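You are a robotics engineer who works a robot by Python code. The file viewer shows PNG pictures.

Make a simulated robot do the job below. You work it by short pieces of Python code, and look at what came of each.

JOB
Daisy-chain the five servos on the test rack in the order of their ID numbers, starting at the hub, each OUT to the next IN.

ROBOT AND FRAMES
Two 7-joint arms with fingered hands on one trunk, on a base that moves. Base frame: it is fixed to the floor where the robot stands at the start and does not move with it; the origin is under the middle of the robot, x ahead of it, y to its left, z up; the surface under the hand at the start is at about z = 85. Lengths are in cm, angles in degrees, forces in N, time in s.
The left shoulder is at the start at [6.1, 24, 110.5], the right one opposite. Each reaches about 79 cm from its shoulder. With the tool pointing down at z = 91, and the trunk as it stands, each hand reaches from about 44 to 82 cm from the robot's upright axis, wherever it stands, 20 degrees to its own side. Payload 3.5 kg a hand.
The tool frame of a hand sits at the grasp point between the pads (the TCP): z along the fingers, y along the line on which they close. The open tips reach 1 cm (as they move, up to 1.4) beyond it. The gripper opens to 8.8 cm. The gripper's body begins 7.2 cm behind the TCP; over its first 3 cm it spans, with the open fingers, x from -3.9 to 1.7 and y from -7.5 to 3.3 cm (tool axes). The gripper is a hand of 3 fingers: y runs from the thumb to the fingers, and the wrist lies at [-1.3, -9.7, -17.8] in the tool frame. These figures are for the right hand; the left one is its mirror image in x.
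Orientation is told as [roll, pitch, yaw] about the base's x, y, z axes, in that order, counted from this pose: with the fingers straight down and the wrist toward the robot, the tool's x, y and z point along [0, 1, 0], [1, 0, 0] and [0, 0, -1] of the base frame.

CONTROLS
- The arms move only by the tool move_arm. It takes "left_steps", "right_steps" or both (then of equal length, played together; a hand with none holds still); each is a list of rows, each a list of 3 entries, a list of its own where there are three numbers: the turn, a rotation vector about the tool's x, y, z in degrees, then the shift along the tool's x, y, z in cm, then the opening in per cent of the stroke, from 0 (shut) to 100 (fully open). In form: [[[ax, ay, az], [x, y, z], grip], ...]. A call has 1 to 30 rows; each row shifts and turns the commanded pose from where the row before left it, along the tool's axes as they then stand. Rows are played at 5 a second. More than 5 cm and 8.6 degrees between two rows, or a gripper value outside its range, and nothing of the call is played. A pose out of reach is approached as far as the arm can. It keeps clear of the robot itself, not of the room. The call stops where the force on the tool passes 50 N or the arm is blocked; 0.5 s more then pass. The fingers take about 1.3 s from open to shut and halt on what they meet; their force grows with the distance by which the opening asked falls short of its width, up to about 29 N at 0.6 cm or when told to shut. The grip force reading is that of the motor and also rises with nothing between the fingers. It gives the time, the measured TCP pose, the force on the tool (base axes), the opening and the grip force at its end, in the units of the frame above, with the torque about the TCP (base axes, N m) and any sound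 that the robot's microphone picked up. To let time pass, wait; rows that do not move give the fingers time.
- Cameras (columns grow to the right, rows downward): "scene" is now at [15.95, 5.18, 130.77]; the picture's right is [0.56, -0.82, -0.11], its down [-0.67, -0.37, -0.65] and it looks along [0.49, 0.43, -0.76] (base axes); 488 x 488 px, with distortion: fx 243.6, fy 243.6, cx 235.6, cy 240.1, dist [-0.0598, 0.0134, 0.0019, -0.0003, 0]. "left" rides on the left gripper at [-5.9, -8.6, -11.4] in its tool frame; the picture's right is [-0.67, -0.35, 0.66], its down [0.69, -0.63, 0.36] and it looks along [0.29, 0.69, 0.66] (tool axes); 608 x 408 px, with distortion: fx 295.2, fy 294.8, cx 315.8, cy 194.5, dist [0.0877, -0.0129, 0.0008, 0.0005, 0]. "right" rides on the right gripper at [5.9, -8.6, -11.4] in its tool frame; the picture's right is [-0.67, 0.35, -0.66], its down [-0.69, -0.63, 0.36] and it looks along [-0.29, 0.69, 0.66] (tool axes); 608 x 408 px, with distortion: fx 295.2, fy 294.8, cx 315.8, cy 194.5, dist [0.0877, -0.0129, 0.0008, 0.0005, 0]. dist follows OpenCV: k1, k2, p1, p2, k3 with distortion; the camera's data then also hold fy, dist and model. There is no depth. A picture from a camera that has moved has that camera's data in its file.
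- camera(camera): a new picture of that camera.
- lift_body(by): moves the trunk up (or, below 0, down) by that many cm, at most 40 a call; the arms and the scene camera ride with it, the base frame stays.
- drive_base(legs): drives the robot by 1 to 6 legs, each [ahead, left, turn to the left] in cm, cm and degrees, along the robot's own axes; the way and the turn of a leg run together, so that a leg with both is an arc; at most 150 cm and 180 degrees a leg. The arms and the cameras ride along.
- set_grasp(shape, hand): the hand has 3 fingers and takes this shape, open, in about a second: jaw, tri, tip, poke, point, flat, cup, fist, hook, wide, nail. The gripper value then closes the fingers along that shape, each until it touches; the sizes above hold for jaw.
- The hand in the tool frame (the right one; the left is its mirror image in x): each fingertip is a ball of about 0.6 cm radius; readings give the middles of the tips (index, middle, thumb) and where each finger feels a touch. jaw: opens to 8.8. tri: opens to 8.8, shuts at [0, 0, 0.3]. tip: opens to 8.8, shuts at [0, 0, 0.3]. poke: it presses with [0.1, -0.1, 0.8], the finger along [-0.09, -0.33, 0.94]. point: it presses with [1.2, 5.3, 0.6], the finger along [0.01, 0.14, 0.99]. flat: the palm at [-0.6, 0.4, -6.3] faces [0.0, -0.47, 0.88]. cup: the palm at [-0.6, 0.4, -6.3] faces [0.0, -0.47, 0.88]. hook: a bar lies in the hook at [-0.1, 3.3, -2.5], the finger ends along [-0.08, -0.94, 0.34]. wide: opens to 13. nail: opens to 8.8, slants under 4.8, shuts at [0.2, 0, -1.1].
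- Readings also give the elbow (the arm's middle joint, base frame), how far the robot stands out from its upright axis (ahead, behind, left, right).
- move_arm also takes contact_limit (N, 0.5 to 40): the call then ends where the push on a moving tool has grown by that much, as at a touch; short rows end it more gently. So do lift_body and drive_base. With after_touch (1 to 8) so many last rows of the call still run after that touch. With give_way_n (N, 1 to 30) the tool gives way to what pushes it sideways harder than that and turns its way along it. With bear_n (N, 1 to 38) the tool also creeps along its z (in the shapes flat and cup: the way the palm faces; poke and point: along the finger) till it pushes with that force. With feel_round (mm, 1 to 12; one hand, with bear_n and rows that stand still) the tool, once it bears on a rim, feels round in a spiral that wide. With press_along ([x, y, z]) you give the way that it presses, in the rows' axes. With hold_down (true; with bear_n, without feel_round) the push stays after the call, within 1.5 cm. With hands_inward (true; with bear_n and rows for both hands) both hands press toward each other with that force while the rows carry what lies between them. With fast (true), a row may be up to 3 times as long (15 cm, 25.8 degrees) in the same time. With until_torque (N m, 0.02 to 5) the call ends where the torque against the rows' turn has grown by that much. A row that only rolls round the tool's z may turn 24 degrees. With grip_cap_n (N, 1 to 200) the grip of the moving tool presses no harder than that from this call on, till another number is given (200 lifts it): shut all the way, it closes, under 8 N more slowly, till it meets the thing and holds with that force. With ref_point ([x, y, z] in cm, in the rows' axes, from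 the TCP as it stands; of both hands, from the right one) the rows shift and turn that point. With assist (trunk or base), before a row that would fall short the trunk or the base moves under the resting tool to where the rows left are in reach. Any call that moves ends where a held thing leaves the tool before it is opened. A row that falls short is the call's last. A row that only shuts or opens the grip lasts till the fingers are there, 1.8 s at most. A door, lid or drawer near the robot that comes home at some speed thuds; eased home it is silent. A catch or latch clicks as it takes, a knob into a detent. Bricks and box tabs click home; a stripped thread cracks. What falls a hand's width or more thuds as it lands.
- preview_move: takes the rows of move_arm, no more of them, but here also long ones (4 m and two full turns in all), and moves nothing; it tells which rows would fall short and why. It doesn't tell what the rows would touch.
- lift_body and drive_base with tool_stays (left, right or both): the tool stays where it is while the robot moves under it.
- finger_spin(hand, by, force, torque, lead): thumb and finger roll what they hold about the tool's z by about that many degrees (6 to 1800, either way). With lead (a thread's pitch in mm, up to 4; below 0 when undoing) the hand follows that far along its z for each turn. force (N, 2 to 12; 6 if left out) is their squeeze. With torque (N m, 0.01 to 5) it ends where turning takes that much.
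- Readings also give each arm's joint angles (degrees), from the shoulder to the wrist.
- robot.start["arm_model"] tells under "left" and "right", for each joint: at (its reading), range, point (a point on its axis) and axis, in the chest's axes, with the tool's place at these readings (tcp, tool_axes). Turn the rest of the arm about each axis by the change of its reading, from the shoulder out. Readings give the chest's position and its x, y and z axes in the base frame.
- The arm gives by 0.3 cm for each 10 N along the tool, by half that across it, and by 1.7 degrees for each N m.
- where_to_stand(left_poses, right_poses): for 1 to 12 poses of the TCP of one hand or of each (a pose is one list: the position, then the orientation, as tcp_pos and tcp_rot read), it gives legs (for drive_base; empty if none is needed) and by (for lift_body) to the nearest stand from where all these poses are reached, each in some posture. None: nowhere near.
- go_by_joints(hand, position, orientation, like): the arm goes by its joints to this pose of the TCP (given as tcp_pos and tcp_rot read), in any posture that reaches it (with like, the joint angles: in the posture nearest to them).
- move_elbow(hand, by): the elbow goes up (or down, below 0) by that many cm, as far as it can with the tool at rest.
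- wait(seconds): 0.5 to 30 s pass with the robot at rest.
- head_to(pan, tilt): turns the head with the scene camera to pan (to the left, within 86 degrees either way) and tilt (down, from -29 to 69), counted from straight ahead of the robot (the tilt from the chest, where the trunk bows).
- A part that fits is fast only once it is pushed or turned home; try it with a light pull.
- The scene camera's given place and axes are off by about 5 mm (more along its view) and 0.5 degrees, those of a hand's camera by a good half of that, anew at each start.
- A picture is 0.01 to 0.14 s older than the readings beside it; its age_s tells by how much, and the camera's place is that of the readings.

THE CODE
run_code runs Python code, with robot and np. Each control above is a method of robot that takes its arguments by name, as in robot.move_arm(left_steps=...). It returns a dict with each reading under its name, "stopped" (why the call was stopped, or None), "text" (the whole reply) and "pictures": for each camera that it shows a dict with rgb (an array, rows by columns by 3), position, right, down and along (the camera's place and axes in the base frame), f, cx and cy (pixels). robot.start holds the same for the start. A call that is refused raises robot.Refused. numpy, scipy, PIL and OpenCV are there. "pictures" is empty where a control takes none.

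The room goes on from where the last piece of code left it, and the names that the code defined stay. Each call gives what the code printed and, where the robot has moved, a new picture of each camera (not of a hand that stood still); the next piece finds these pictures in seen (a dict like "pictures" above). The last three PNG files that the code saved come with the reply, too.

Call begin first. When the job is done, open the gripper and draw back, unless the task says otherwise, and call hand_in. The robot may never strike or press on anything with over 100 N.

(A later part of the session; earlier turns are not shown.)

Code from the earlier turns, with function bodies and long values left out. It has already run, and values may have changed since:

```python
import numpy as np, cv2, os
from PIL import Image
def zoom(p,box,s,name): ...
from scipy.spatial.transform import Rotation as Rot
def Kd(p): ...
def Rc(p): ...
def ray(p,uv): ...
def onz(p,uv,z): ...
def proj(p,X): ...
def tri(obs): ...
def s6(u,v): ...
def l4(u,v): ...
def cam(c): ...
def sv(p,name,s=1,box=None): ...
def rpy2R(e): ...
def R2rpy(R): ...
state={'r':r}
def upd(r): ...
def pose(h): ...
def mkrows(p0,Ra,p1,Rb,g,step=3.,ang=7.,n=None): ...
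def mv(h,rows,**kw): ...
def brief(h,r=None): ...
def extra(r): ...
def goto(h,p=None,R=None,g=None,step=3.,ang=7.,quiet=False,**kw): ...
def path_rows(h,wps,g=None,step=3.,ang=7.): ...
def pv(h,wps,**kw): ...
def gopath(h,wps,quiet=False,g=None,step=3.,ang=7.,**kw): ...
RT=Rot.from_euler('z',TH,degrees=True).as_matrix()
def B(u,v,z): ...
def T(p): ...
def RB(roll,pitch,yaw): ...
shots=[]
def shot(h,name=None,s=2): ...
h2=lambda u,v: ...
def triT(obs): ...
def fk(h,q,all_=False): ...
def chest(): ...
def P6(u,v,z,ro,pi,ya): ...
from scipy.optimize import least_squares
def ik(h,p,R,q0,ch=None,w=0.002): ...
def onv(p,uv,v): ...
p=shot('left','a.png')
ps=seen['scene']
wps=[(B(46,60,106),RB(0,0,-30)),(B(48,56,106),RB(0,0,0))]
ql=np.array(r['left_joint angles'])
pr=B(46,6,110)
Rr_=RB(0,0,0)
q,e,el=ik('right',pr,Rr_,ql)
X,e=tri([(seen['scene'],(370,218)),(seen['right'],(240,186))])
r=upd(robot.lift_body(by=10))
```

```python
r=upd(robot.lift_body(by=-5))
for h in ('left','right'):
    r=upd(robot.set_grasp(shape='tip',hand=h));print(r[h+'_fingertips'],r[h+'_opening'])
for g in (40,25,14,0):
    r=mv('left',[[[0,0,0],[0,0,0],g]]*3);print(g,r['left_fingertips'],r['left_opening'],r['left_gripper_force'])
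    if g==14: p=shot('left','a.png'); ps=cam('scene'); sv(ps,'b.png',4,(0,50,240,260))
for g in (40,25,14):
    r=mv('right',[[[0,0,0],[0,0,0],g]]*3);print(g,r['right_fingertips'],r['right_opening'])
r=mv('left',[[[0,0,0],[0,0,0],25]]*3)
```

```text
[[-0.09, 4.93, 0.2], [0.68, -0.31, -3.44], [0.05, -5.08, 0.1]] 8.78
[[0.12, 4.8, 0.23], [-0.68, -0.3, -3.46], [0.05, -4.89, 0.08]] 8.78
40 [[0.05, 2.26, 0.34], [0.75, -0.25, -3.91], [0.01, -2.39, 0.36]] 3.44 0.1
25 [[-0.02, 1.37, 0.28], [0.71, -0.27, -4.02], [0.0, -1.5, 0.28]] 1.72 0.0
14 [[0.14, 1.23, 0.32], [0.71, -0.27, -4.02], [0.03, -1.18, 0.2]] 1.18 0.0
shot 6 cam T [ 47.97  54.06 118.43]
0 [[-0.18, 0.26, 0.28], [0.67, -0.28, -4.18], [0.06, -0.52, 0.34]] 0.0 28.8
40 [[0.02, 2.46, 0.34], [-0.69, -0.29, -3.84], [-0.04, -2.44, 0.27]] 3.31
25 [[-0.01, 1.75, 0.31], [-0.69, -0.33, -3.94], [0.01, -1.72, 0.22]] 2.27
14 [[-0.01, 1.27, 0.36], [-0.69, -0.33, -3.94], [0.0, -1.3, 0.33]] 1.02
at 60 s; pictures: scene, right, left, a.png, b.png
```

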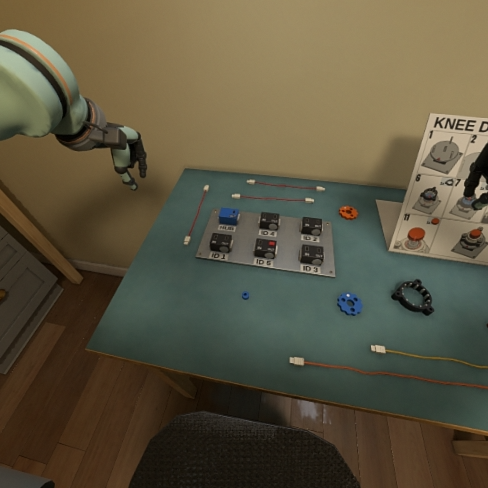

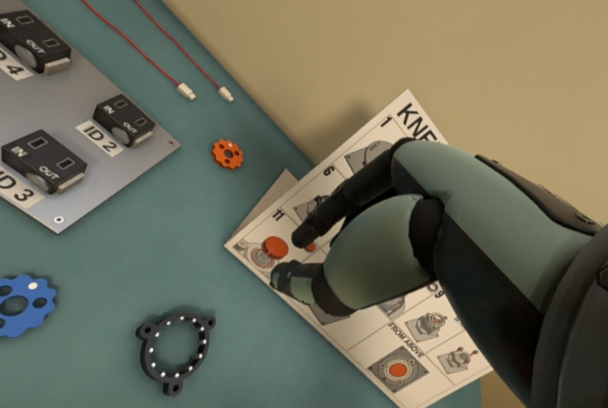

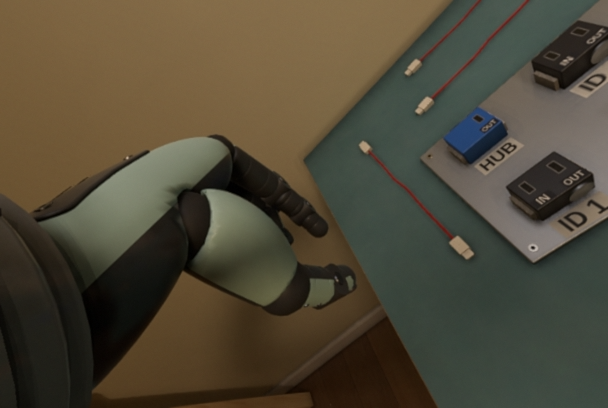

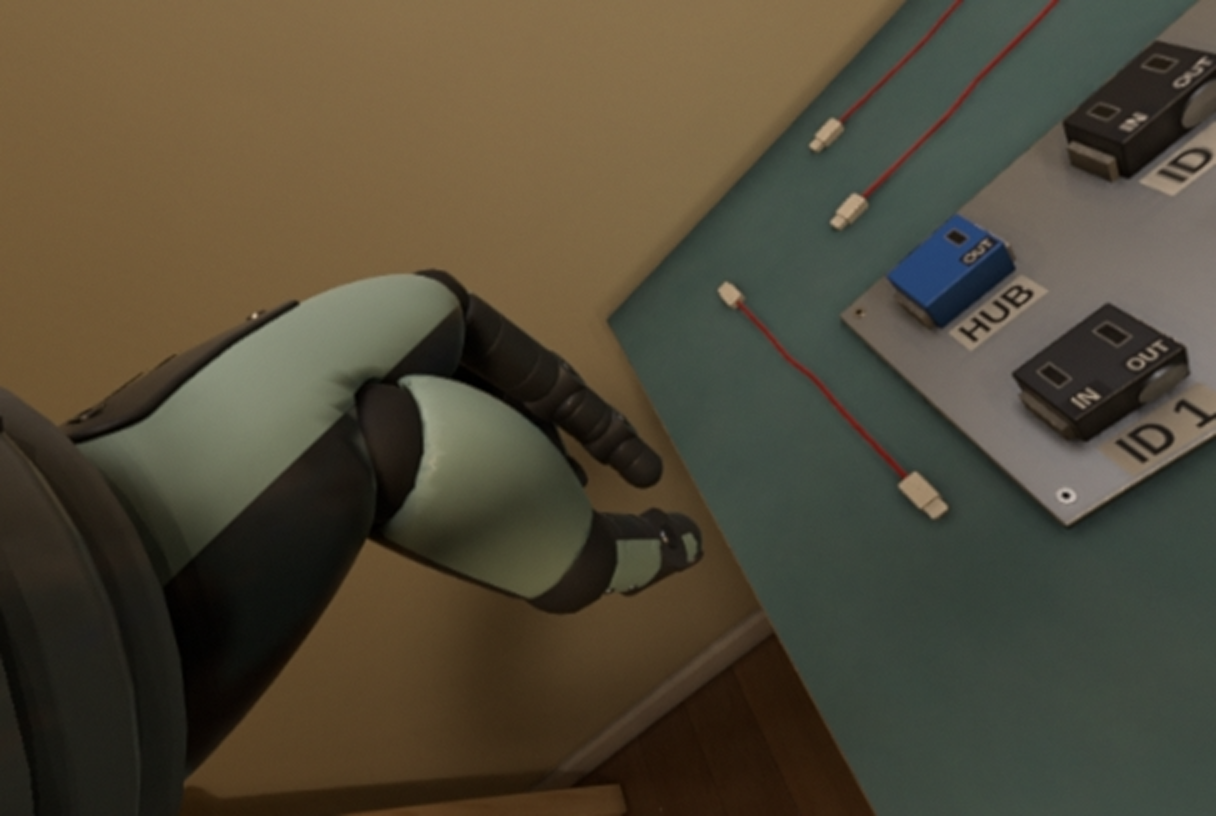

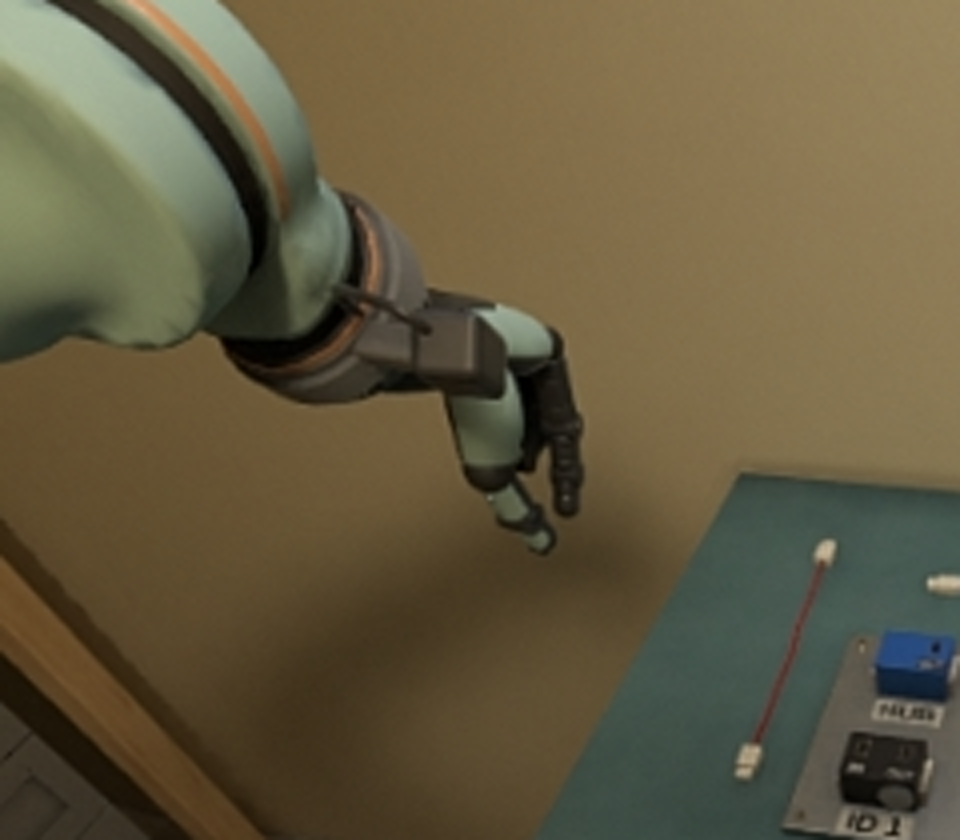

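```python
CAMT={'left':(np.array([-5.9,-8.6,-11.4]),np.array([[-0.67,-0.35,0.66],[0.69,-0.63,0.36],[0.29,0.69,0.66]]).T),
      'right':(np.array([5.9,-8.6,-11.4]),np.array([[-0.67,0.35,-0.66],[-0.69,-0.63,0.36],[-0.29,0.69,0.66]]).T)}
for s in shots:
    P,Q=s['tcp'];print(Q.T@(s['position']-P),np.degrees(Rot.from_matrix(Q.T@Rc(s)).as_rotvec()))
def viewpose(h,X,R,uv,d):
    c,C=CAMT[h];v=np.array([(uv[0]-315.8)/295.2,(uv[1]-194.5)/294.8,1]);v/=np.linalg.norm(v)
    return X-R@(c+C@v*d)
views=[((65,46,88),(0,0,0),(450,200),24),((65,36,88),(0,0,0),(450,200),24),((65,30,88),(0,0,-30),(450,200),24),((65,40,88),(-35,0,0),(430,180),22),((65,44,88),(0,0,25),(450,200),24),((65,44,88),(30,0,0),(480,260),25),((65,40,88),(0,15,-50),(470,200),24)]
for X,e,uv,d in views:
    P=viewpose('left',B(*X),RB(*e),uv,d);print(e,T(P),ik('left',P,RB(*e),state['r']['left_joint angles']))
```

```text
[ -5.77  -8.57 -11.47] [ -41.5   -46.75 -130.76]
[ -5.67  -8.68 -11.46] [ -41.65  -46.98 -130.81]
[ -5.82  -8.69 -11.32] [ -41.32  -47.02 -130.82]
[ -5.87  -8.63 -11.43] [ -41.58  -46.82 -130.84]
[ -5.83  -8.73 -11.49] [ -41.6   -46.82 -130.83]
[ -5.91  -8.64 -11.37] [ -41.7   -46.85 -130.86]
[ -5.58  -8.64 -11.43] [ -41.57  -46.78 -130.79]
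(0, 0, 0) [62.26 51.94 97.72] (array([ 82.38,  64.09, -61.14, 113.96,  86.73, -94.99,  97.69]), np.float64(0.0004270164104014969), array([ 38.72,  78.3 , 113.56]))
(0, 0, 0) [62.26 41.94 97.72] (array([  90.95,   47.94,  -67.18,  107.59,   87.78, -102.85,  110.6 ]), np.float64(0.0008041743665015208), array([ 43.78,  70.52, 113.89]))
(0, 0, -30) [65.6  36.51 97.72] (array([ 88.24,  41.04, -61.54,  93.17,  86.58, -82.19,  64.86]), np.float64(0.0009884921105781767), array([ 44.82,  67.77, 111.6 ]))
(-35, 0, 0) [61.6  48.9  90.31] (array([ 53.9 ,  64.61, -47.94, 113.1 ,  69.73, -52.42,  88.17]), np.float64(0.0015449214465990718), array([ 33.1 ,  81.85, 104.31]))
(0, 0, 25) [60.01 48.22 97.72] (array([  97.01,   54.89,  -75.98,  114.09,   99.35, -116.17,  142.62]), np.float64(0.0016729003069192356), array([ 42.37,  72.72, 117.44]))
(30, 0, 0) [ 65.98  41.63 100.88] (array([ 105.85,   32.23,  -79.59,   86.06,   99.23, -124.62,  105.54]), np.float64(0.001522039658937971), array([ 45.98,  60.62, 118.46]))
(0, 15, -50) [70.77 43.86 98.27] (array([ 90.12,  34.71, -52.57,  60.7 , 110.55, -98.2 ,  21.17]), np.float64(0.003143019098850142), array([ 45.73,  64.53, 111.89]))
at 60 s; pictures: none, as the robot has not moved
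```

```python
X,e,uv,d=views[0]
r=goto('left',viewpose('left',B(*X),RB(*e),uv,d),RB(*e))
for k in range(4):
    rc=robot.camera(camera='left');p=rc['pictures']['left']
    if k==0: print(rc['text'],list(rc.keys()))
    P,Q=pose('left');print(P,p['position'],Q.T@(p['position']-P),p['age_s'])
    r=upd(robot.wait(seconds=0.5));print(r['left_tcp_pos'],r['left_tcp_rot'],r['chest position'],r['left_joint angles'])
```

```text
left pos [38.81, 71.08, 97.61] rot [0.0, -0.2, 21.3] F [-0.5, -0.2, -0.3] M [-0.02, 0.01, 0.02] op 2.06 gf 0.1 stop None ["left joints allow a turn about the tool's z of: [130.0, -100.0]"]
taken ['stopped', 'text', 'taken', 'pictures']
[38.81 71.08 97.61] [ 32.84  62.64 109.08] [ -5.69  -8.59 -11.5 ] 0.024
[38.86, 71.1, 97.59] [-0.1, -0.2, 21.3] [-2.89, 36.18, 112.22] [82.7, 64.4, -61.1, 114.9, 86.9, -95.5, 98.4]
[38.86 71.1  97.59] [ 32.89  62.66 109.06] [ -5.71  -8.59 -11.49] 0.032
[38.86, 71.1, 97.59] [-0.1, -0.2, 21.4] [-2.89, 36.18, 112.22] [82.7, 64.4, -61.1, 114.9, 86.9, -95.5, 98.4]
[38.86 71.1  97.59] [ 32.89  62.67 109.07] [ -5.69  -8.59 -11.5 ] 0.04
[38.85, 71.1, 97.59] [-0.1, -0.2, 21.3] [-2.89, 36.18, 112.22] [82.7, 64.4, -61.1, 114.9, 86.9, -95.5, 98.4]
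[38.85 71.1  97.59] [ 32.89  62.66 109.07] [ -5.72  -8.58 -11.5 ] 0.048
[38.85, 71.1, 97.6] [-0.1, -0.2, 21.4] [-2.89, 36.18, 112.22] [82.7, 64.4, -61.1, 114.9, 86.9, -95.5, 98.4]
at 64 s; pictures: scene, left
```

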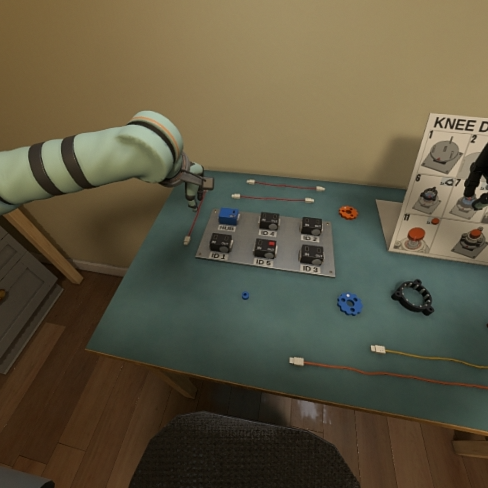

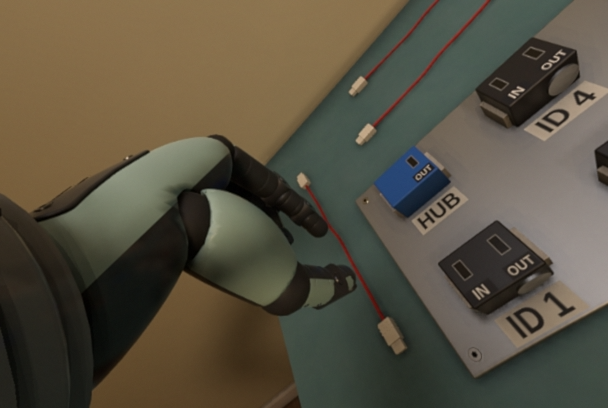

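```python
def shot(h,name=None,s=2,settle=True,quiet=False):
    if settle: upd(robot.wait(seconds=0.5))
    p=dict(cam(h)); p['h']=h; p['rd']={k:v for k,v in state['r'].items() if k not in('pictures',)}
    if h!='scene': p['tcp']=pose(h)
    shots.append(p); p['i']=len(shots)-1
    if name: sv(p,name,s)
    if not quiet: print('shot',p['i'],h,'cam T',T(p['position']))
    return p
def sheet(ids,name,cols=3):
    ims=[shots[i]['rgb'] for i in ids]
    H=max(i.shape[0] for i in ims);W=max(i.shape[1] for i in ims)
    rows=(len(ims)+cols-1)//cols;o=np.zeros((rows*H,cols*W,3),np.uint8)
    for k,im in enumerate(ims):
        im=im.copy();cv2.putText(im,str(ids[k]),(5,25),0,0.8,(255,255,0),2);o[k//cols*H:k//cols*H+im.shape[0],k%cols*W:k%cols*W+im.shape[1]]=im
    Image.fromarray(o).save(name)
ids=[shot('left')['i']]
VL=[((62,42,97),(0,0,0)),((66,36,97),(0,0,-30)),((70,43,97),(0,15,-50)),((64,52,95),(-35,0,0)),((66,40,95),(-30,0,-15)),((61,46,97),(0,0,20)),((67,40,99),(30,0,0)),((66,48,97),(35,0,0))]
for X,e in VL:
    r=goto('left',B(*X),RB(*e),quiet=True)
    if r['stopped'] or 'reach' in r['text']: brief('left');break
    ids.append(shot('left')['i'])
sheet(ids,'a.png')
```

```text
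shot 7 left cam T [ 53.57  46.25 109.07]
shot 8 left cam T [ 53.44  36.32 108.86]
shot 9 left cam T [ 55.56  35.38 107.99]
shot 10 left cam T [ 61.79  43.34 110.76]
shot 11 left cam T [ 55.49  53.82 107.54]
shot 12 left cam T [ 57.95  42.86 107.86]
shot 13 left cam T [ 54.82  37.79 108.47]
shot 14 left cam T [ 58.33  29.36 105.85]
shot 15 left cam T [ 57.51  36.7  102.95]
at 82 s; pictures: scene, left, a.png
```

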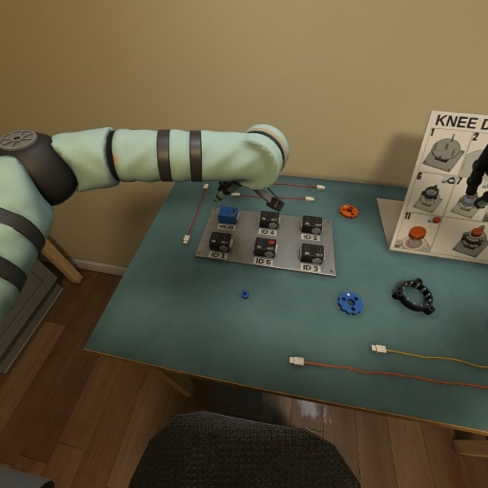

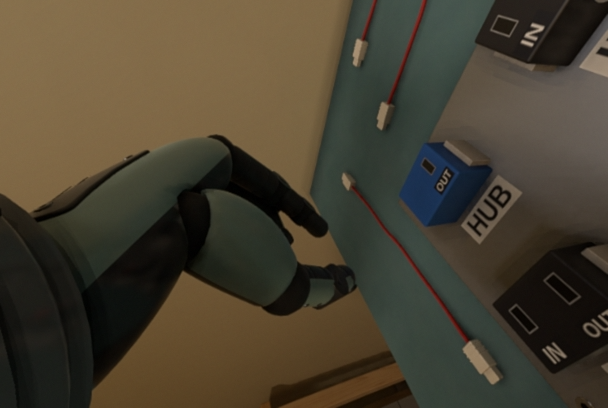

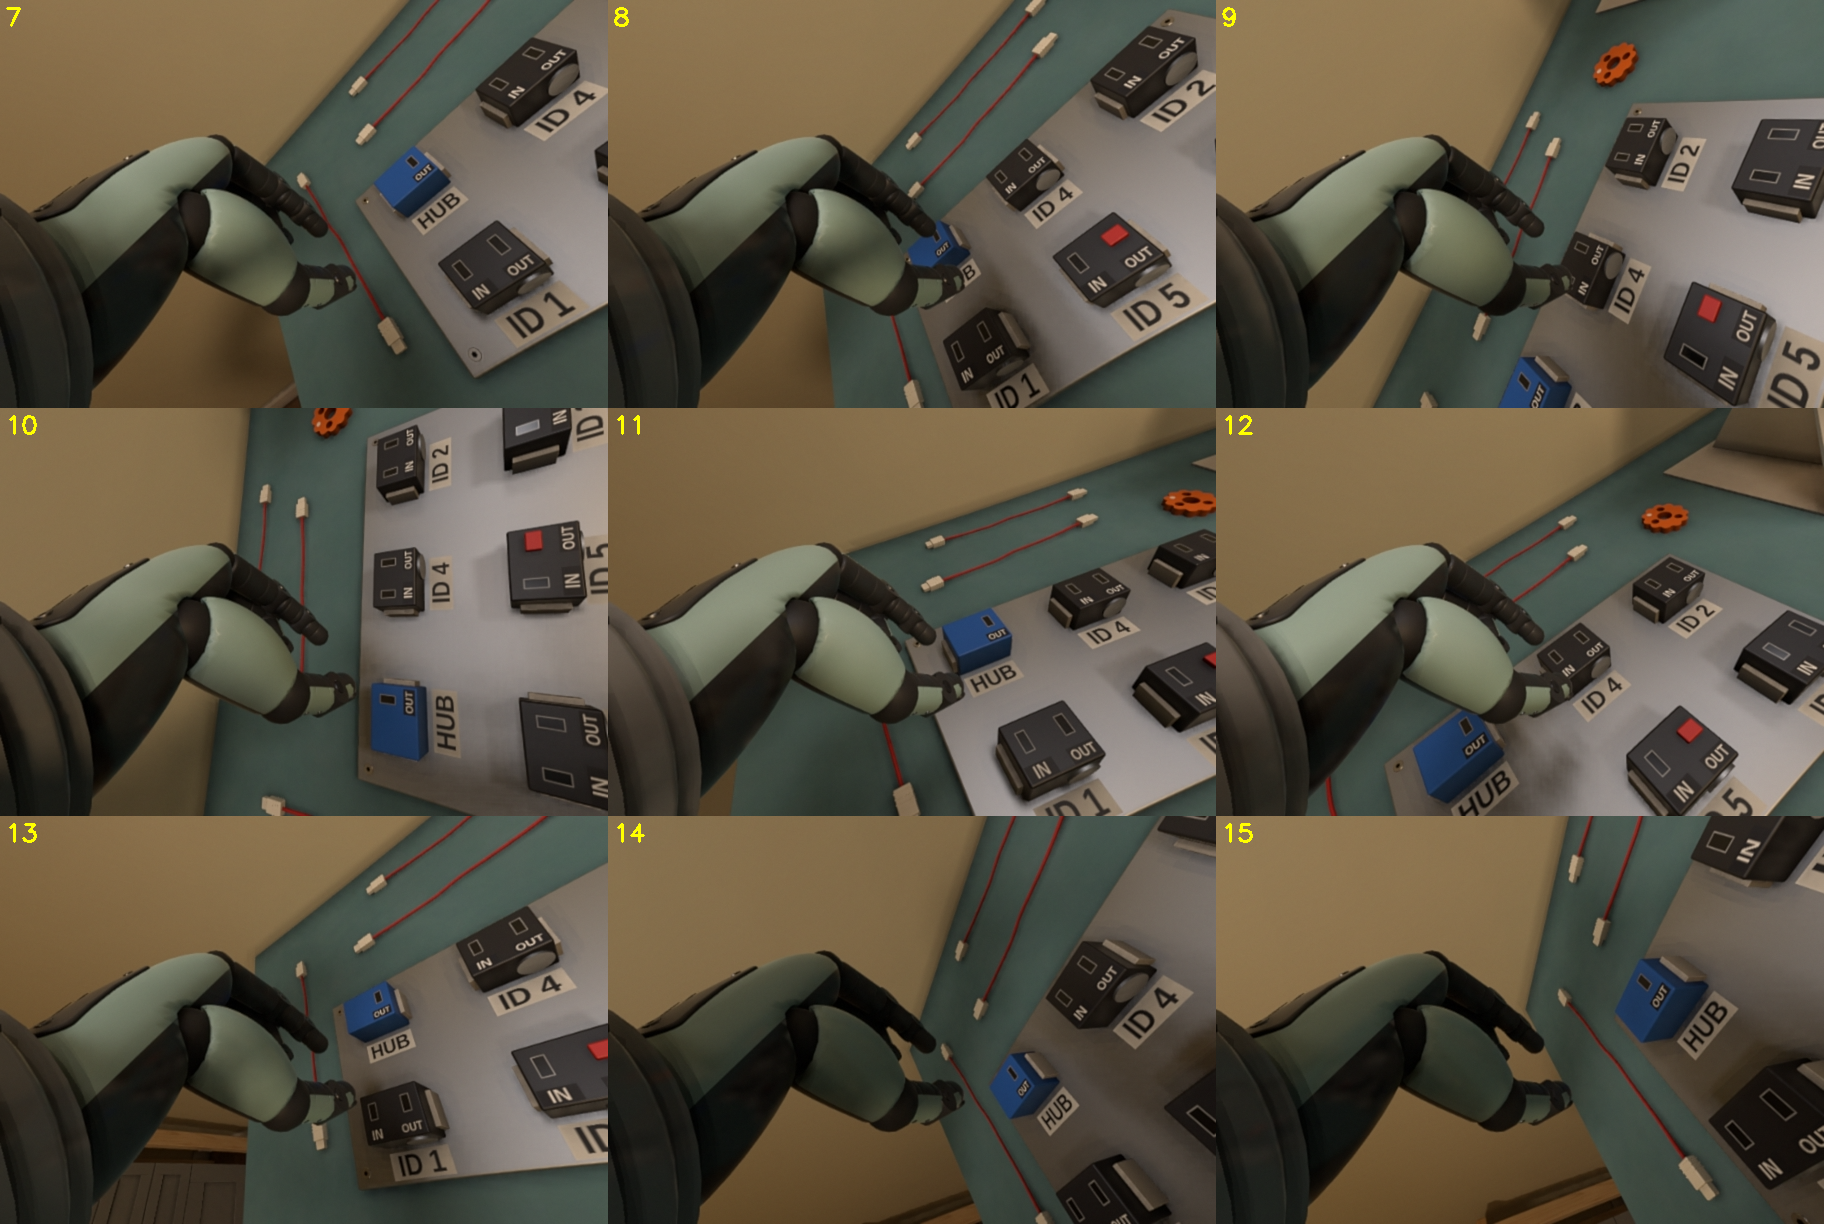

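```python
r=goto('left',B(58,64,104),RB(0,0,0))
r=goto('right',B(58,18,104),RB(0,0,0),g=25)
ids=[]
VR=[((62,22,97),(0,0,0)),((62,32,97),(0,0,0)),((66,37,97),(0,0,30)),((70,31,97),(0,15,50)),((64,23,96),(35,0,0)),((66,34,96),(30,0,15)),((61,28,97),(0,0,-20)),((67,34,99),(-30,0,0)),((66,26,97),(-35,0,0))]
for X,e in VR:
    r=goto('right',B(*X),RB(*e),quiet=True)
    if r['stopped'] or 'reach' in r['text']: brief('right');break
    ids.append(shot('right')['i'])
sheet(ids,'a.png')
```

```text
left pos [30.3, 80.76, 103.97] rot [-0.1, -0.1, 20.9] F [0.2, -0.5, 0.2] M [-0.02, 0.03, 0.02] op 2.06 gf 0.0 stop None ["left joints allow a turn about the tool's z of: [100.0, -70.0]"]
right pos [47.64, 37.94, 103.99] rot [0.0, 0.1, 21.5] F [-0.3, 0.3, 0.1] M [0.02, -0.01, 0.02] op 1.98 gf 0.0 stop None ["right joints allow a turn about the tool's z of: [90.0, -120.0]"]
shot 16 right cam T [ 53.76  27.68 108.16]
shot 17 right cam T [ 53.21  38.11 108.6 ]
shot 18 right cam T [ 55.44  37.81 108.33]
shot 19 right cam T [ 62.08  30.66 110.09]
shot 20 right cam T [ 55.16  21.38 108.7 ]
shot 21 right cam T [ 58.06  31.11 108.81]
shot 22 right cam T [ 54.61  36.48 108.17]
shot 23 right cam T [ 58.3   44.91 105.44]
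shot 24 right cam T [ 57.6   37.44 103.12]
at 105 s; pictures: scene, right, left, a.png
```

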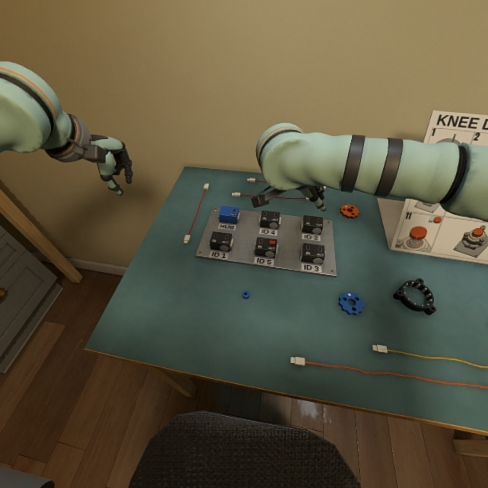

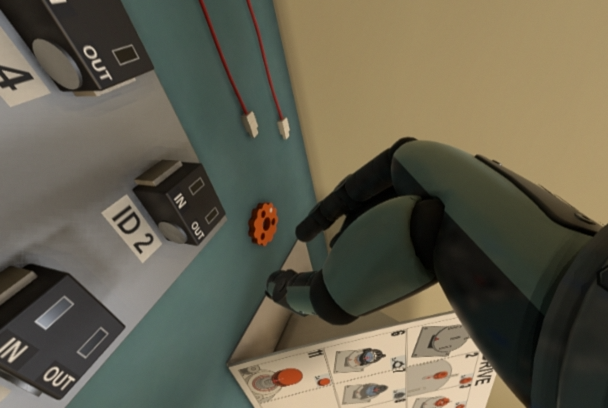

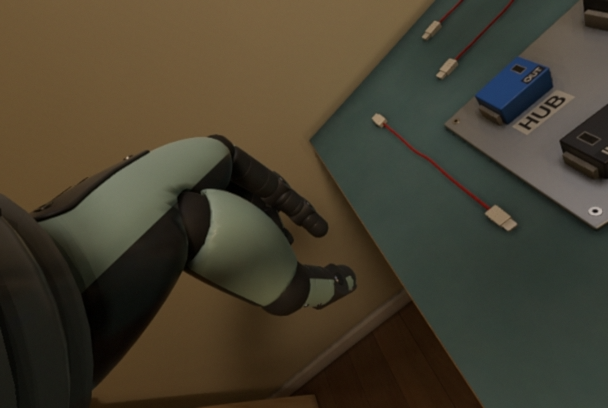

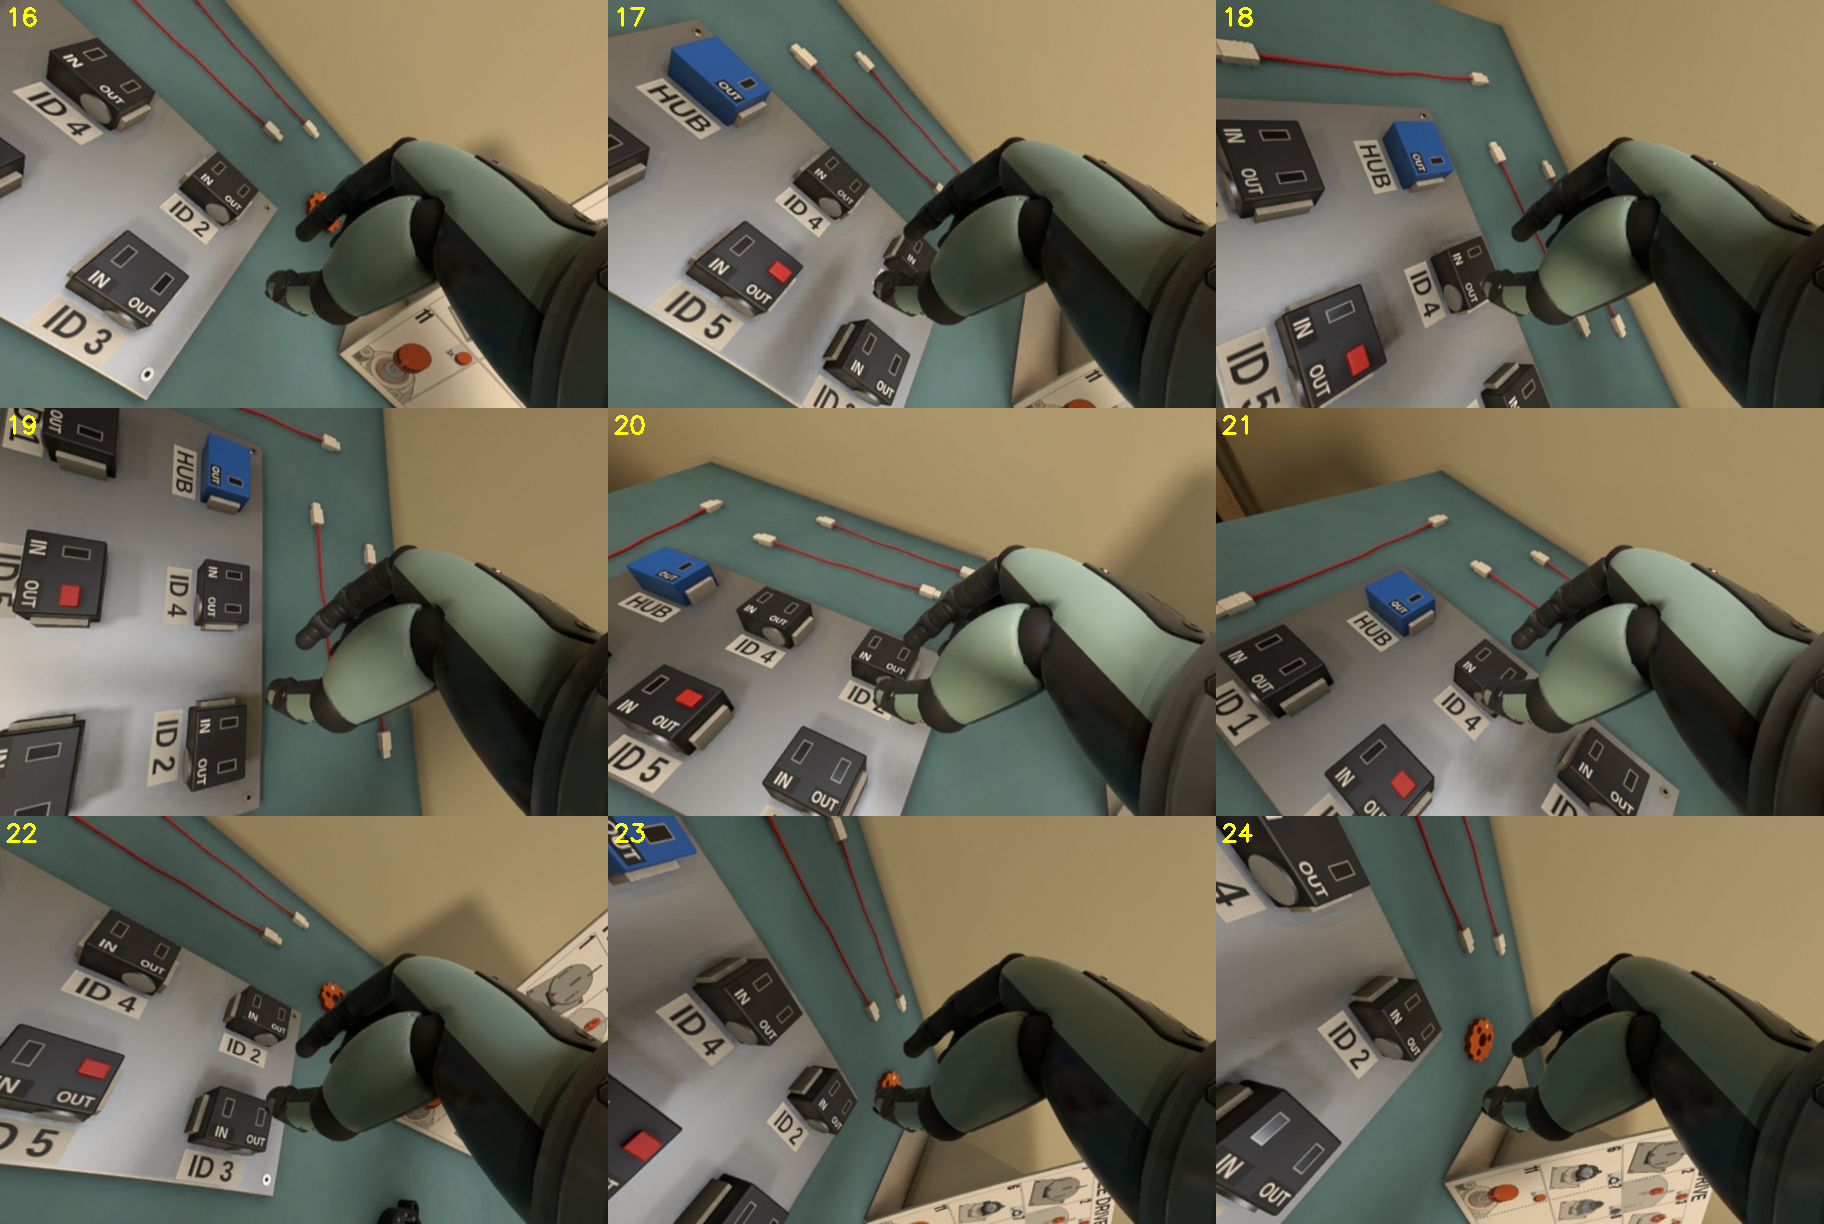

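```python
r=goto('right',B(58,14,104),RB(0,0,0))
def projT(p,XT):
    XT=np.atleast_2d(XT); X=XT@RT.T
    c=(X-np.array(p['position']))@Rc(p)
    K,d=Kd(p);z=np.maximum(c[:,2],1e-3);x=c[:,0]/z;y=c[:,1]/z;r2=np.minimum(x*x+y*y,3.0)
    k=1+d[0]*r2+d[1]*r2*r2
    xd=x*k+2*d[2]*x*y+d[3]*(r2+2*x*x);yd=y*k+d[2]*(r2+2*y*y)+2*d[3]*x*y
    return np.c_[K[0,0]*xd+K[0,2],K[1,1]*yd+K[1,2]]
def ortho(p,uc,vc,z,hu,hv,res=0.02,interp=cv2.INTER_CUBIC):
    # picture: up = +u, left = +v
    nu=int(round(hu/res));nv=int(round(hv/res))
    U=uc-np.arange(-nu,nu+1)*res;V=vc-np.arange(-nv,nv+1)*res
    VV,UU=np.meshgrid(V,U)
    uv=projT(p,np.c_[UU.ravel(),VV.ravel(),np.full(UU.size,z)]).astype(np.float32)
    return cv2.remap(p['rgb'],uv[:,0].reshape(UU.shape),uv[:,1].reshape(UU.shape),interp)
ims=[ortho(shots[i],65,36.5,88.6,8,17,0.04) for i in (8,10,17,19)]
Image.fromarray(np.vstack([np.hstack(ims[:2]),np.hstack(ims[2:])])).save('a.png')
ims=[ortho(shots[i],60,v,88.6,2.5,3,0.0125) for i,v in ((7,47.3),(11,47.3),(15,47.3),(16,26),(20,26),(24,26))]
Image.fromarray(np.vstack([np.hstack(ims[:3]),np.hstack(ims[3:])])).save('b.png')
```

```text
right pos [48.74, 33.8, 104.13] rot [0.1, -0.1, 21.5] F [0.3, -0.9, 0.1] M [0.01, 0.0, -0.01] op 1.98 gf 0.1 stop None ["right joints allow a turn about the tool's z of: [100.0, -110.0]"]
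at 107 s; pictures: scene, right, a.png, b.png
```

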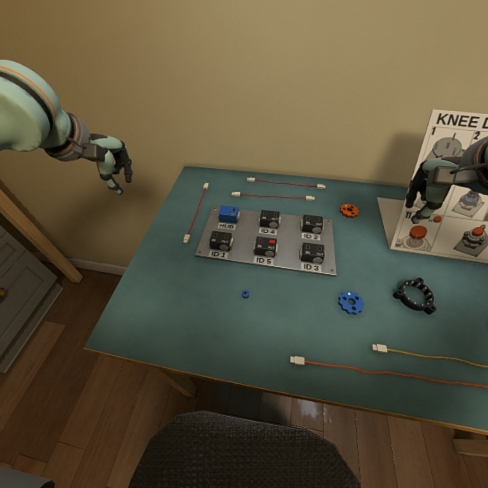

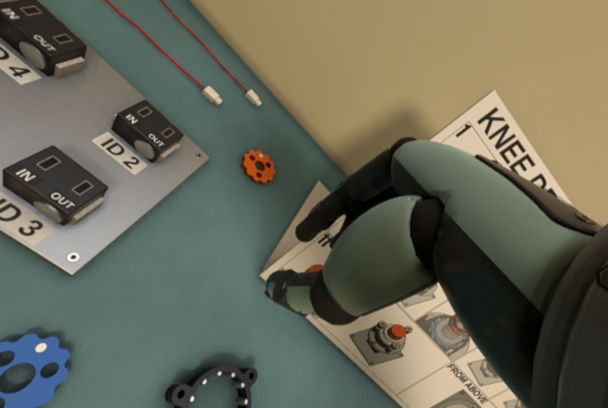

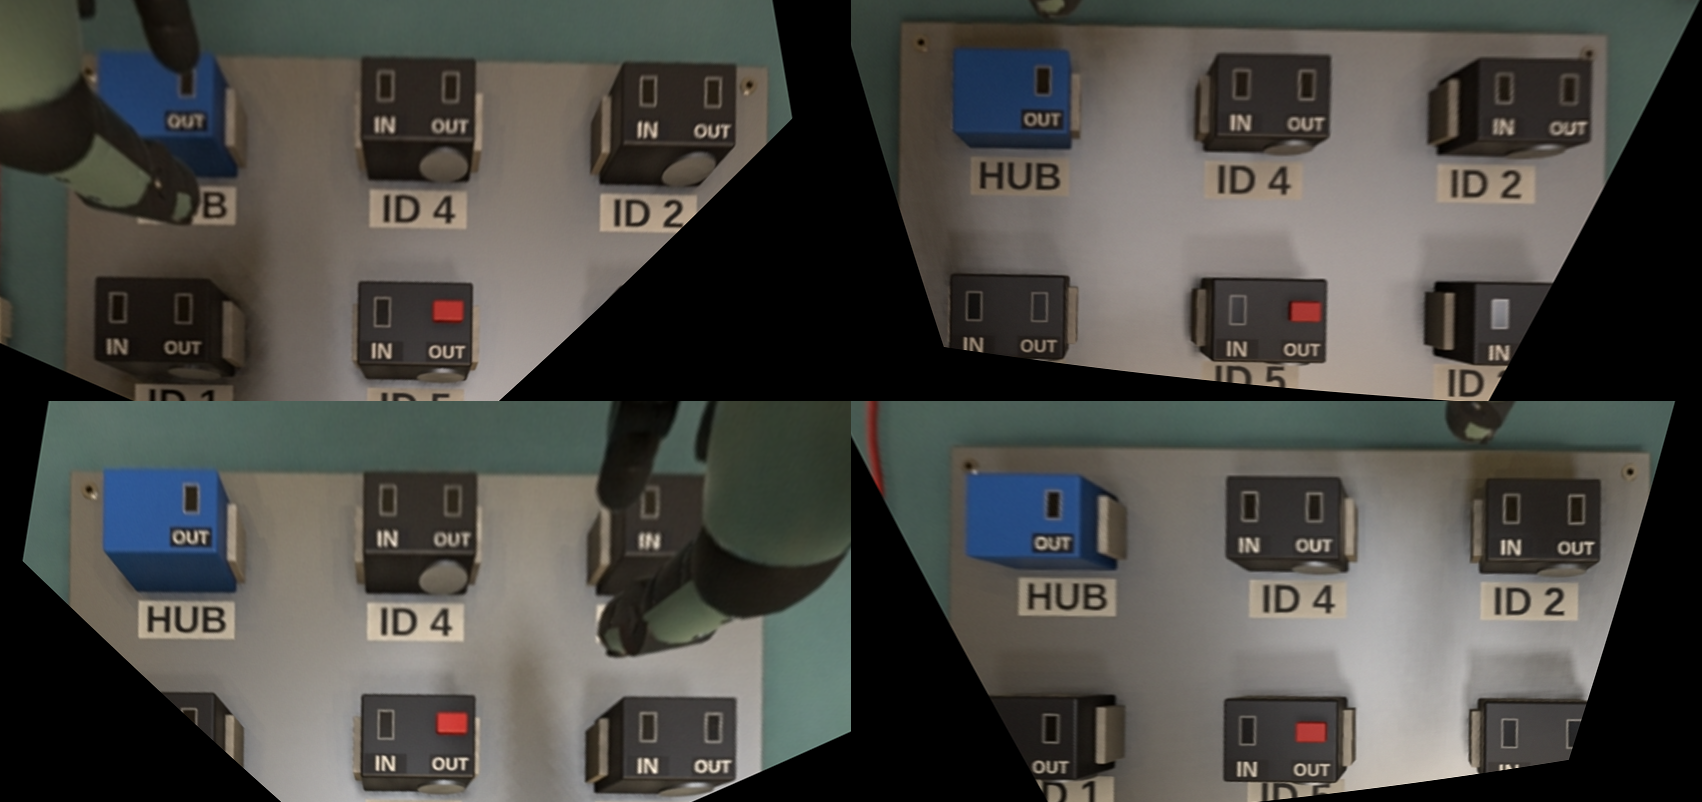

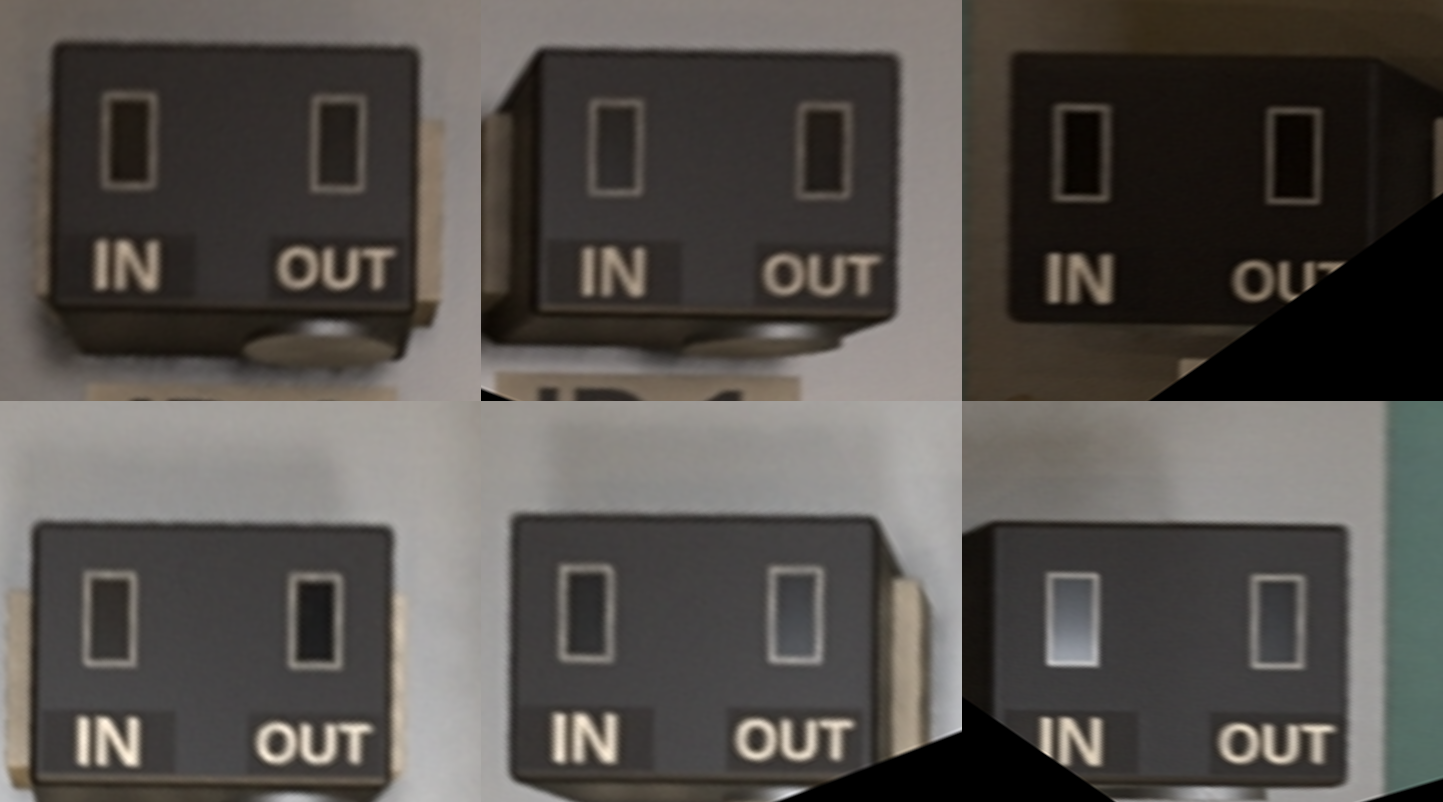

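```python
def gridT(u0=65.0,v0=36.7,yaw=-1.1,z=88.6):
    out={};Rz=Rot.from_euler('z',yaw,degrees=True).as_matrix()
    for n,(a,b) in dict(hub=(4.5,10.5),s4=(4.5,0),s2=(4.5,-10.5),s1=(-4.5,10.5),s5=(-4.5,0),s3=(-4.5,-10.5)).items():
        for k,o in (('i',1.3),('o',-1.3)):
            if n+k in('hubi','s5o'): continue
            out[n+k]=np.array([u0,v0,z])+Rz@np.array([a,b+o,0])
    return out
SK=gridT()
RES=0.02
def mk_t():
    f=8;n_u=int(0.8/RES);n_v=int(0.55/RES)
    y,x=np.mgrid[-n_u*f-f//2:n_u*f+f//2,-n_v*f-f//2:n_v*f+f//2];y=(y+.5)*RES/f;x=(x+.5)*RES/f
    a=np.radians(-1.1);xr=x*np.cos(a)-y*np.sin(a);yr=x*np.sin(a)+y*np.cos(a)
    t=((abs(yr)<0.6)&(abs(xr)<0.335)&~((abs(yr)<0.53)&(abs(xr)<0.265))).astype(np.float32)
    t=cv2.resize(t,(2*n_v+1,2*n_u+1),interpolation=cv2.INTER_AREA)
    return t
def dog(g,s1=1.2,s2=5): return cv2.GaussianBlur(g,(0,0),s1)-cv2.GaussianBlur(g,(0,0),s2)
TS=dog(mk_t(),2,5)
def peak(m):
    _,mx,_,(x,y)=cv2.minMaxLoc(m)
    if x in(0,m.shape[1]-1) or y in(0,m.shape[0]-1): return None,mx
    dx=(m[y,x-1]-m[y,x+1])/(2*(m[y,x-1]-2*mx+m[y,x+1]));dy=(m[y-1,x]-m[y+1,x])/(2*(m[y-1,x]-2*mx+m[y+1,x]))
    return (x+dx-(m.shape[1]-1)/2,y+dy-(m.shape[0]-1)/2),mx
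def inimg(p,X,hu,hv):
    c=projT(p,[X+[a*hu,b*hv,0] for a in(-1,1) for b in(-1,1)]);H,W=p['rgb'].shape[:2]
    return (c[:,0]>1).all() and (c[:,0]<W-2).all() and (c[:,1]>1).all() and (c[:,1]<H-2).all() and (RT@X-p['position'])@p['along']>3
def find_sock(p,X,s=0.7):
    if not inimg(p,X,0.7,0.45): return None,0
    o=ortho(p,X[0],X[1],X[2],0.8+s,0.54+s,RES).astype(np.float32)[...,0]
    m=cv2.matchTemplate(dog(o),TS,cv2.TM_CCOEFF_NORMED);d,mx=peak(m)
    if d is None: return None,mx
    return projT(p,X+np.array([-d[1]*RES,-d[0]*RES,0]))[0],mx
OBS=[]
for i in range(7,25):
    p=shots[i];s=''
    for n,X in SK.items():
        uv,mx=find_sock(p,X)
        if uv is not None and mx>0.6: OBS.append((i,n,uv)); s+=f' {n}:{mx:.2f}{np.round(uv-projT(p,X)[0]).astype(int)}'
    print(i,s)
```

```text
7  hubo:0.84[-2  1] s4i:0.90[-3  1] s4o:0.90[-3  1] s1i:0.96[-2  1] s1o:0.96[-2  1]
8  hubo:0.63[-2  1] s4i:0.84[-2  1] s4o:0.86[-2  1] s2i:0.89[-3  2] s2o:0.91[-3  2] s1i:0.89[-2  2] s1o:0.90[-2  2] s5i:0.96[-2  1]
9  hubo:0.87[-1  1] s4o:0.87[-1 -1] s2i:0.82[-1 -1] s2o:0.83[-1 -1] s5i:0.97[ 1 -1] s3i:0.96[ 0 -2] s3o:0.95[ 0 -2]
10  hubo:0.90[-1  0] s4i:0.87[-2  0] s4o:0.86[-2  0] s2i:0.81[-2  0] s2o:0.78[-2  0] s1i:0.95[-1  0] s1o:0.97[-1  0] s5i:0.96[-2 -1] s3i:0.71[-3  0]
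11  hubo:0.81[-1  1] s4i:0.77[-1  1] s4o:0.74[-1  1] s2i:0.65[-1  1] s1i:0.96[0 1] s1o:0.95[0 1] s5i:0.92[0 1]
12  hubo:0.93[0 0] s4i:0.88[ 0 -1] s4o:0.87[ 0 -1] s2i:0.79[0 0] s2o:0.75[-1  0] s5i:0.96[ 1 -1] s3i:0.88[-1 -1] s3o:0.88[-1 -1]
13  hubo:0.80[-2  2] s4i:0.90[-2  2] s4o:0.92[-3  3] s1i:0.88[-1  2] s1o:0.91[-1  2] s5i:0.97[-2  2]
14  hubo:0.73[-2  1] s4i:0.92[-3  2] s4o:0.94[-3  2] s1o:0.89[-3  1]
15  hubo:0.90[-2  3] s4i:0.97[-2  3] s1i:0.96[0 5] s1o:0.98[0 5]
16  s2i:0.84[-6  4] s2o:0.86[-5  3] s3i:0.96[-9  7] s3o:0.94[-7  7]
17  hubo:0.88[-7  2] s4i:0.87[-4  2] s4o:0.84[-4  2] s2i:0.74[-2  2] s5i:0.97[-6  6] s3i:0.92[-2  5] s3o:0.89[-2  5]
18  hubo:0.81[-6  2] s4i:0.89[-5  4] s2i:0.90[-3  6] s1i:0.92[-14   4] s1o:0.93[-13   5] s5i:0.96[-10   9]
19  s2i:0.92[-9  6] s2o:0.92[-9  8] s3i:0.95[-18  12]
20  hubo:0.66[-9  3] s4i:0.77[-7  3] s4o:0.78[-6  3] s2i:0.84[-4  3] s2o:0.85[-4  3] s5i:0.89[-11   7] s3i:0.97[-7  7] s3o:0.97[-5  7]
21  s4o:0.75[-6  5] s2i:0.93[-5  6] s2o:0.93[-5  6] s5i:0.94[-11  10]
22  s4i:0.91[-8  5] s4o:0.89[-7  4] s2i:0.83[-5  4] s2o:0.75[-4  3] s5i:0.96[-12   9] s3i:0.92[-5  6] s3o:0.83[-4  6]
23  s3i:0.63[-10  12]
24  s3i:0.79[-14  11] s3o:0.92[-11  10]
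at 107 s; pictures: none, as the robot has not moved
```

```python
def corr(p,x):
    q=dict(p);R=Rc(p);q['position']=np.array(p['position'])+R@x[:3];R2=R@Rot.from_rotvec(np.radians(x[3:6])).as_matrix()
    q['right'],q['down'],q['along']=R2.T;return q
OBS=[]
for i in range(7,25):
    p=shots[i]
    for n,X in SK.items():
        uv,mx=find_sock(p,X,1.1)
        if uv is not None and mx>0.72: OBS.append((i,n,uv))
def BA(OBS,ids,sp=0.1,sa=0.15,base=lambda i:shots[i],free=None,verbose=True):
    def unpack(x):
        return x[:4],{'left':x[4:10],'right':x[10:16]},{i:x[16+6*k:22+6*k] for k,i in enumerate(ids)}
    by={i:[o for o in OBS if o[0]==i] for i in ids}
    def f(x):
        g,he,ps=unpack(x);sk=gridT(*g);res=[]
        for i in ids:
            q=corr(corr(base(i),he[shots[i]['h']]),ps[i])
            if by[i]: res.append(((projT(q,[sk[o[1]] for o in by[i]])-np.array([o[2] for o in by[i]]))/0.15).ravel())
            res.append(ps[i]/np.r_[[sp]*3,[sa]*3])
        for h in he: res.append(he[h]/np.r_[[0.5]*3,[0.5]*3])
        return np.concatenate(res)
    x0=np.r_[65,36.7,-1.1,88.6,np.zeros(12+6*len(ids))]
    s=least_squares(f,x0,loss='soft_l1',f_scale=2)
    g,he,ps=unpack(s.x)
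    if verbose:
        print('grid',g,'cost',s.cost);print(he);sk=gridT(*g)
        for i in ids:
            q=corr(corr(base(i),he[shots[i]['h']]),ps[i]);e=projT(q,[sk[o[1]] for o in by[i]])-np.array([o[2] for o in by[i]])
            print(i,len(by[i]),'rms %.2f'%np.sqrt((e**2).mean()),T(Rc(q)@ps[i][:3]),T(Rc(q)@ps[i][3:]))
    return g,he,ps
ids=list(range(7,25))
g,he,ps=BA(OBS,ids)
```

```text
grid [64.83 36.59 -0.93 88.72] cost 19.815278048049592
{'left': array([ 0.07,  0.  , -0.15,  0.16,  0.26, -0.11]), 'right': array([ 0.37, -0.18,  0.12, -0.1 ,  0.19,  0.35])}
7 5 rms 0.03 [-0.04 -0.03 -0.03] [ 0.06  0.04 -0.05]
8 7 rms 0.03 [-0.02 -0.03  0.02] [-0.08  0.03  0.01]
9 7 rms 0.04 [ 0.07  0.03 -0.04] [ 0.02 -0.03  0.01]
10 8 rms 0.06 [-0.04 -0.04 -0.07] [-0.07 -0.04 -0.  ]
11 6 rms 0.03 [ 0.02 -0.02 -0.07] [-0.05  0.04  0.01]
12 8 rms 0.04 [-0.01  0.04 -0.01] [0.04 0.07 0.04]
13 6 rms 0.03 [-0.04 -0.02  0.07] [-0.   -0.04 -0.04]
14 4 rms 0.02 [-0.07 -0.08  0.1 ] [ 0.01 -0.01  0.06]
15 4 rms 0.04 [ 0.09  0.01 -0.02] [ 0.    0.03 -0.1 ]
16 6 rms 0.05 [-0.05 -0.    0.11] [0.   0.03 0.04]
17 7 rms 0.04 [-0.1   0.03 -0.09] [0.04 0.07 0.01]
18 6 rms 0.05 [-0.02  0.02 -0.14] [0.04 0.03 0.01]
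19 8 rms 0.08 [0.07 0.02 0.02] [ 0.04 -0.01  0.01]
20 7 rms 0.03 [ 0.03  0.06 -0.09] [ 0.06  0.09 -0.05]
21 8 rms 0.03 [0.04 0.01 0.08] [-0.03 -0.07  0.04]
22 7 rms 0.04 [0.01 0.02 0.05] [-0.05  0.03  0.  ]
23 3 rms 0.02 [ 0.07 -0.    0.05] [-0.02 -0.07  0.02]
24 5 rms 0.07 [-0.03 -0.02  0.04] [-0.04 -0.08 -0.04]
at 107 s; pictures: none, as the robot has not moved
```

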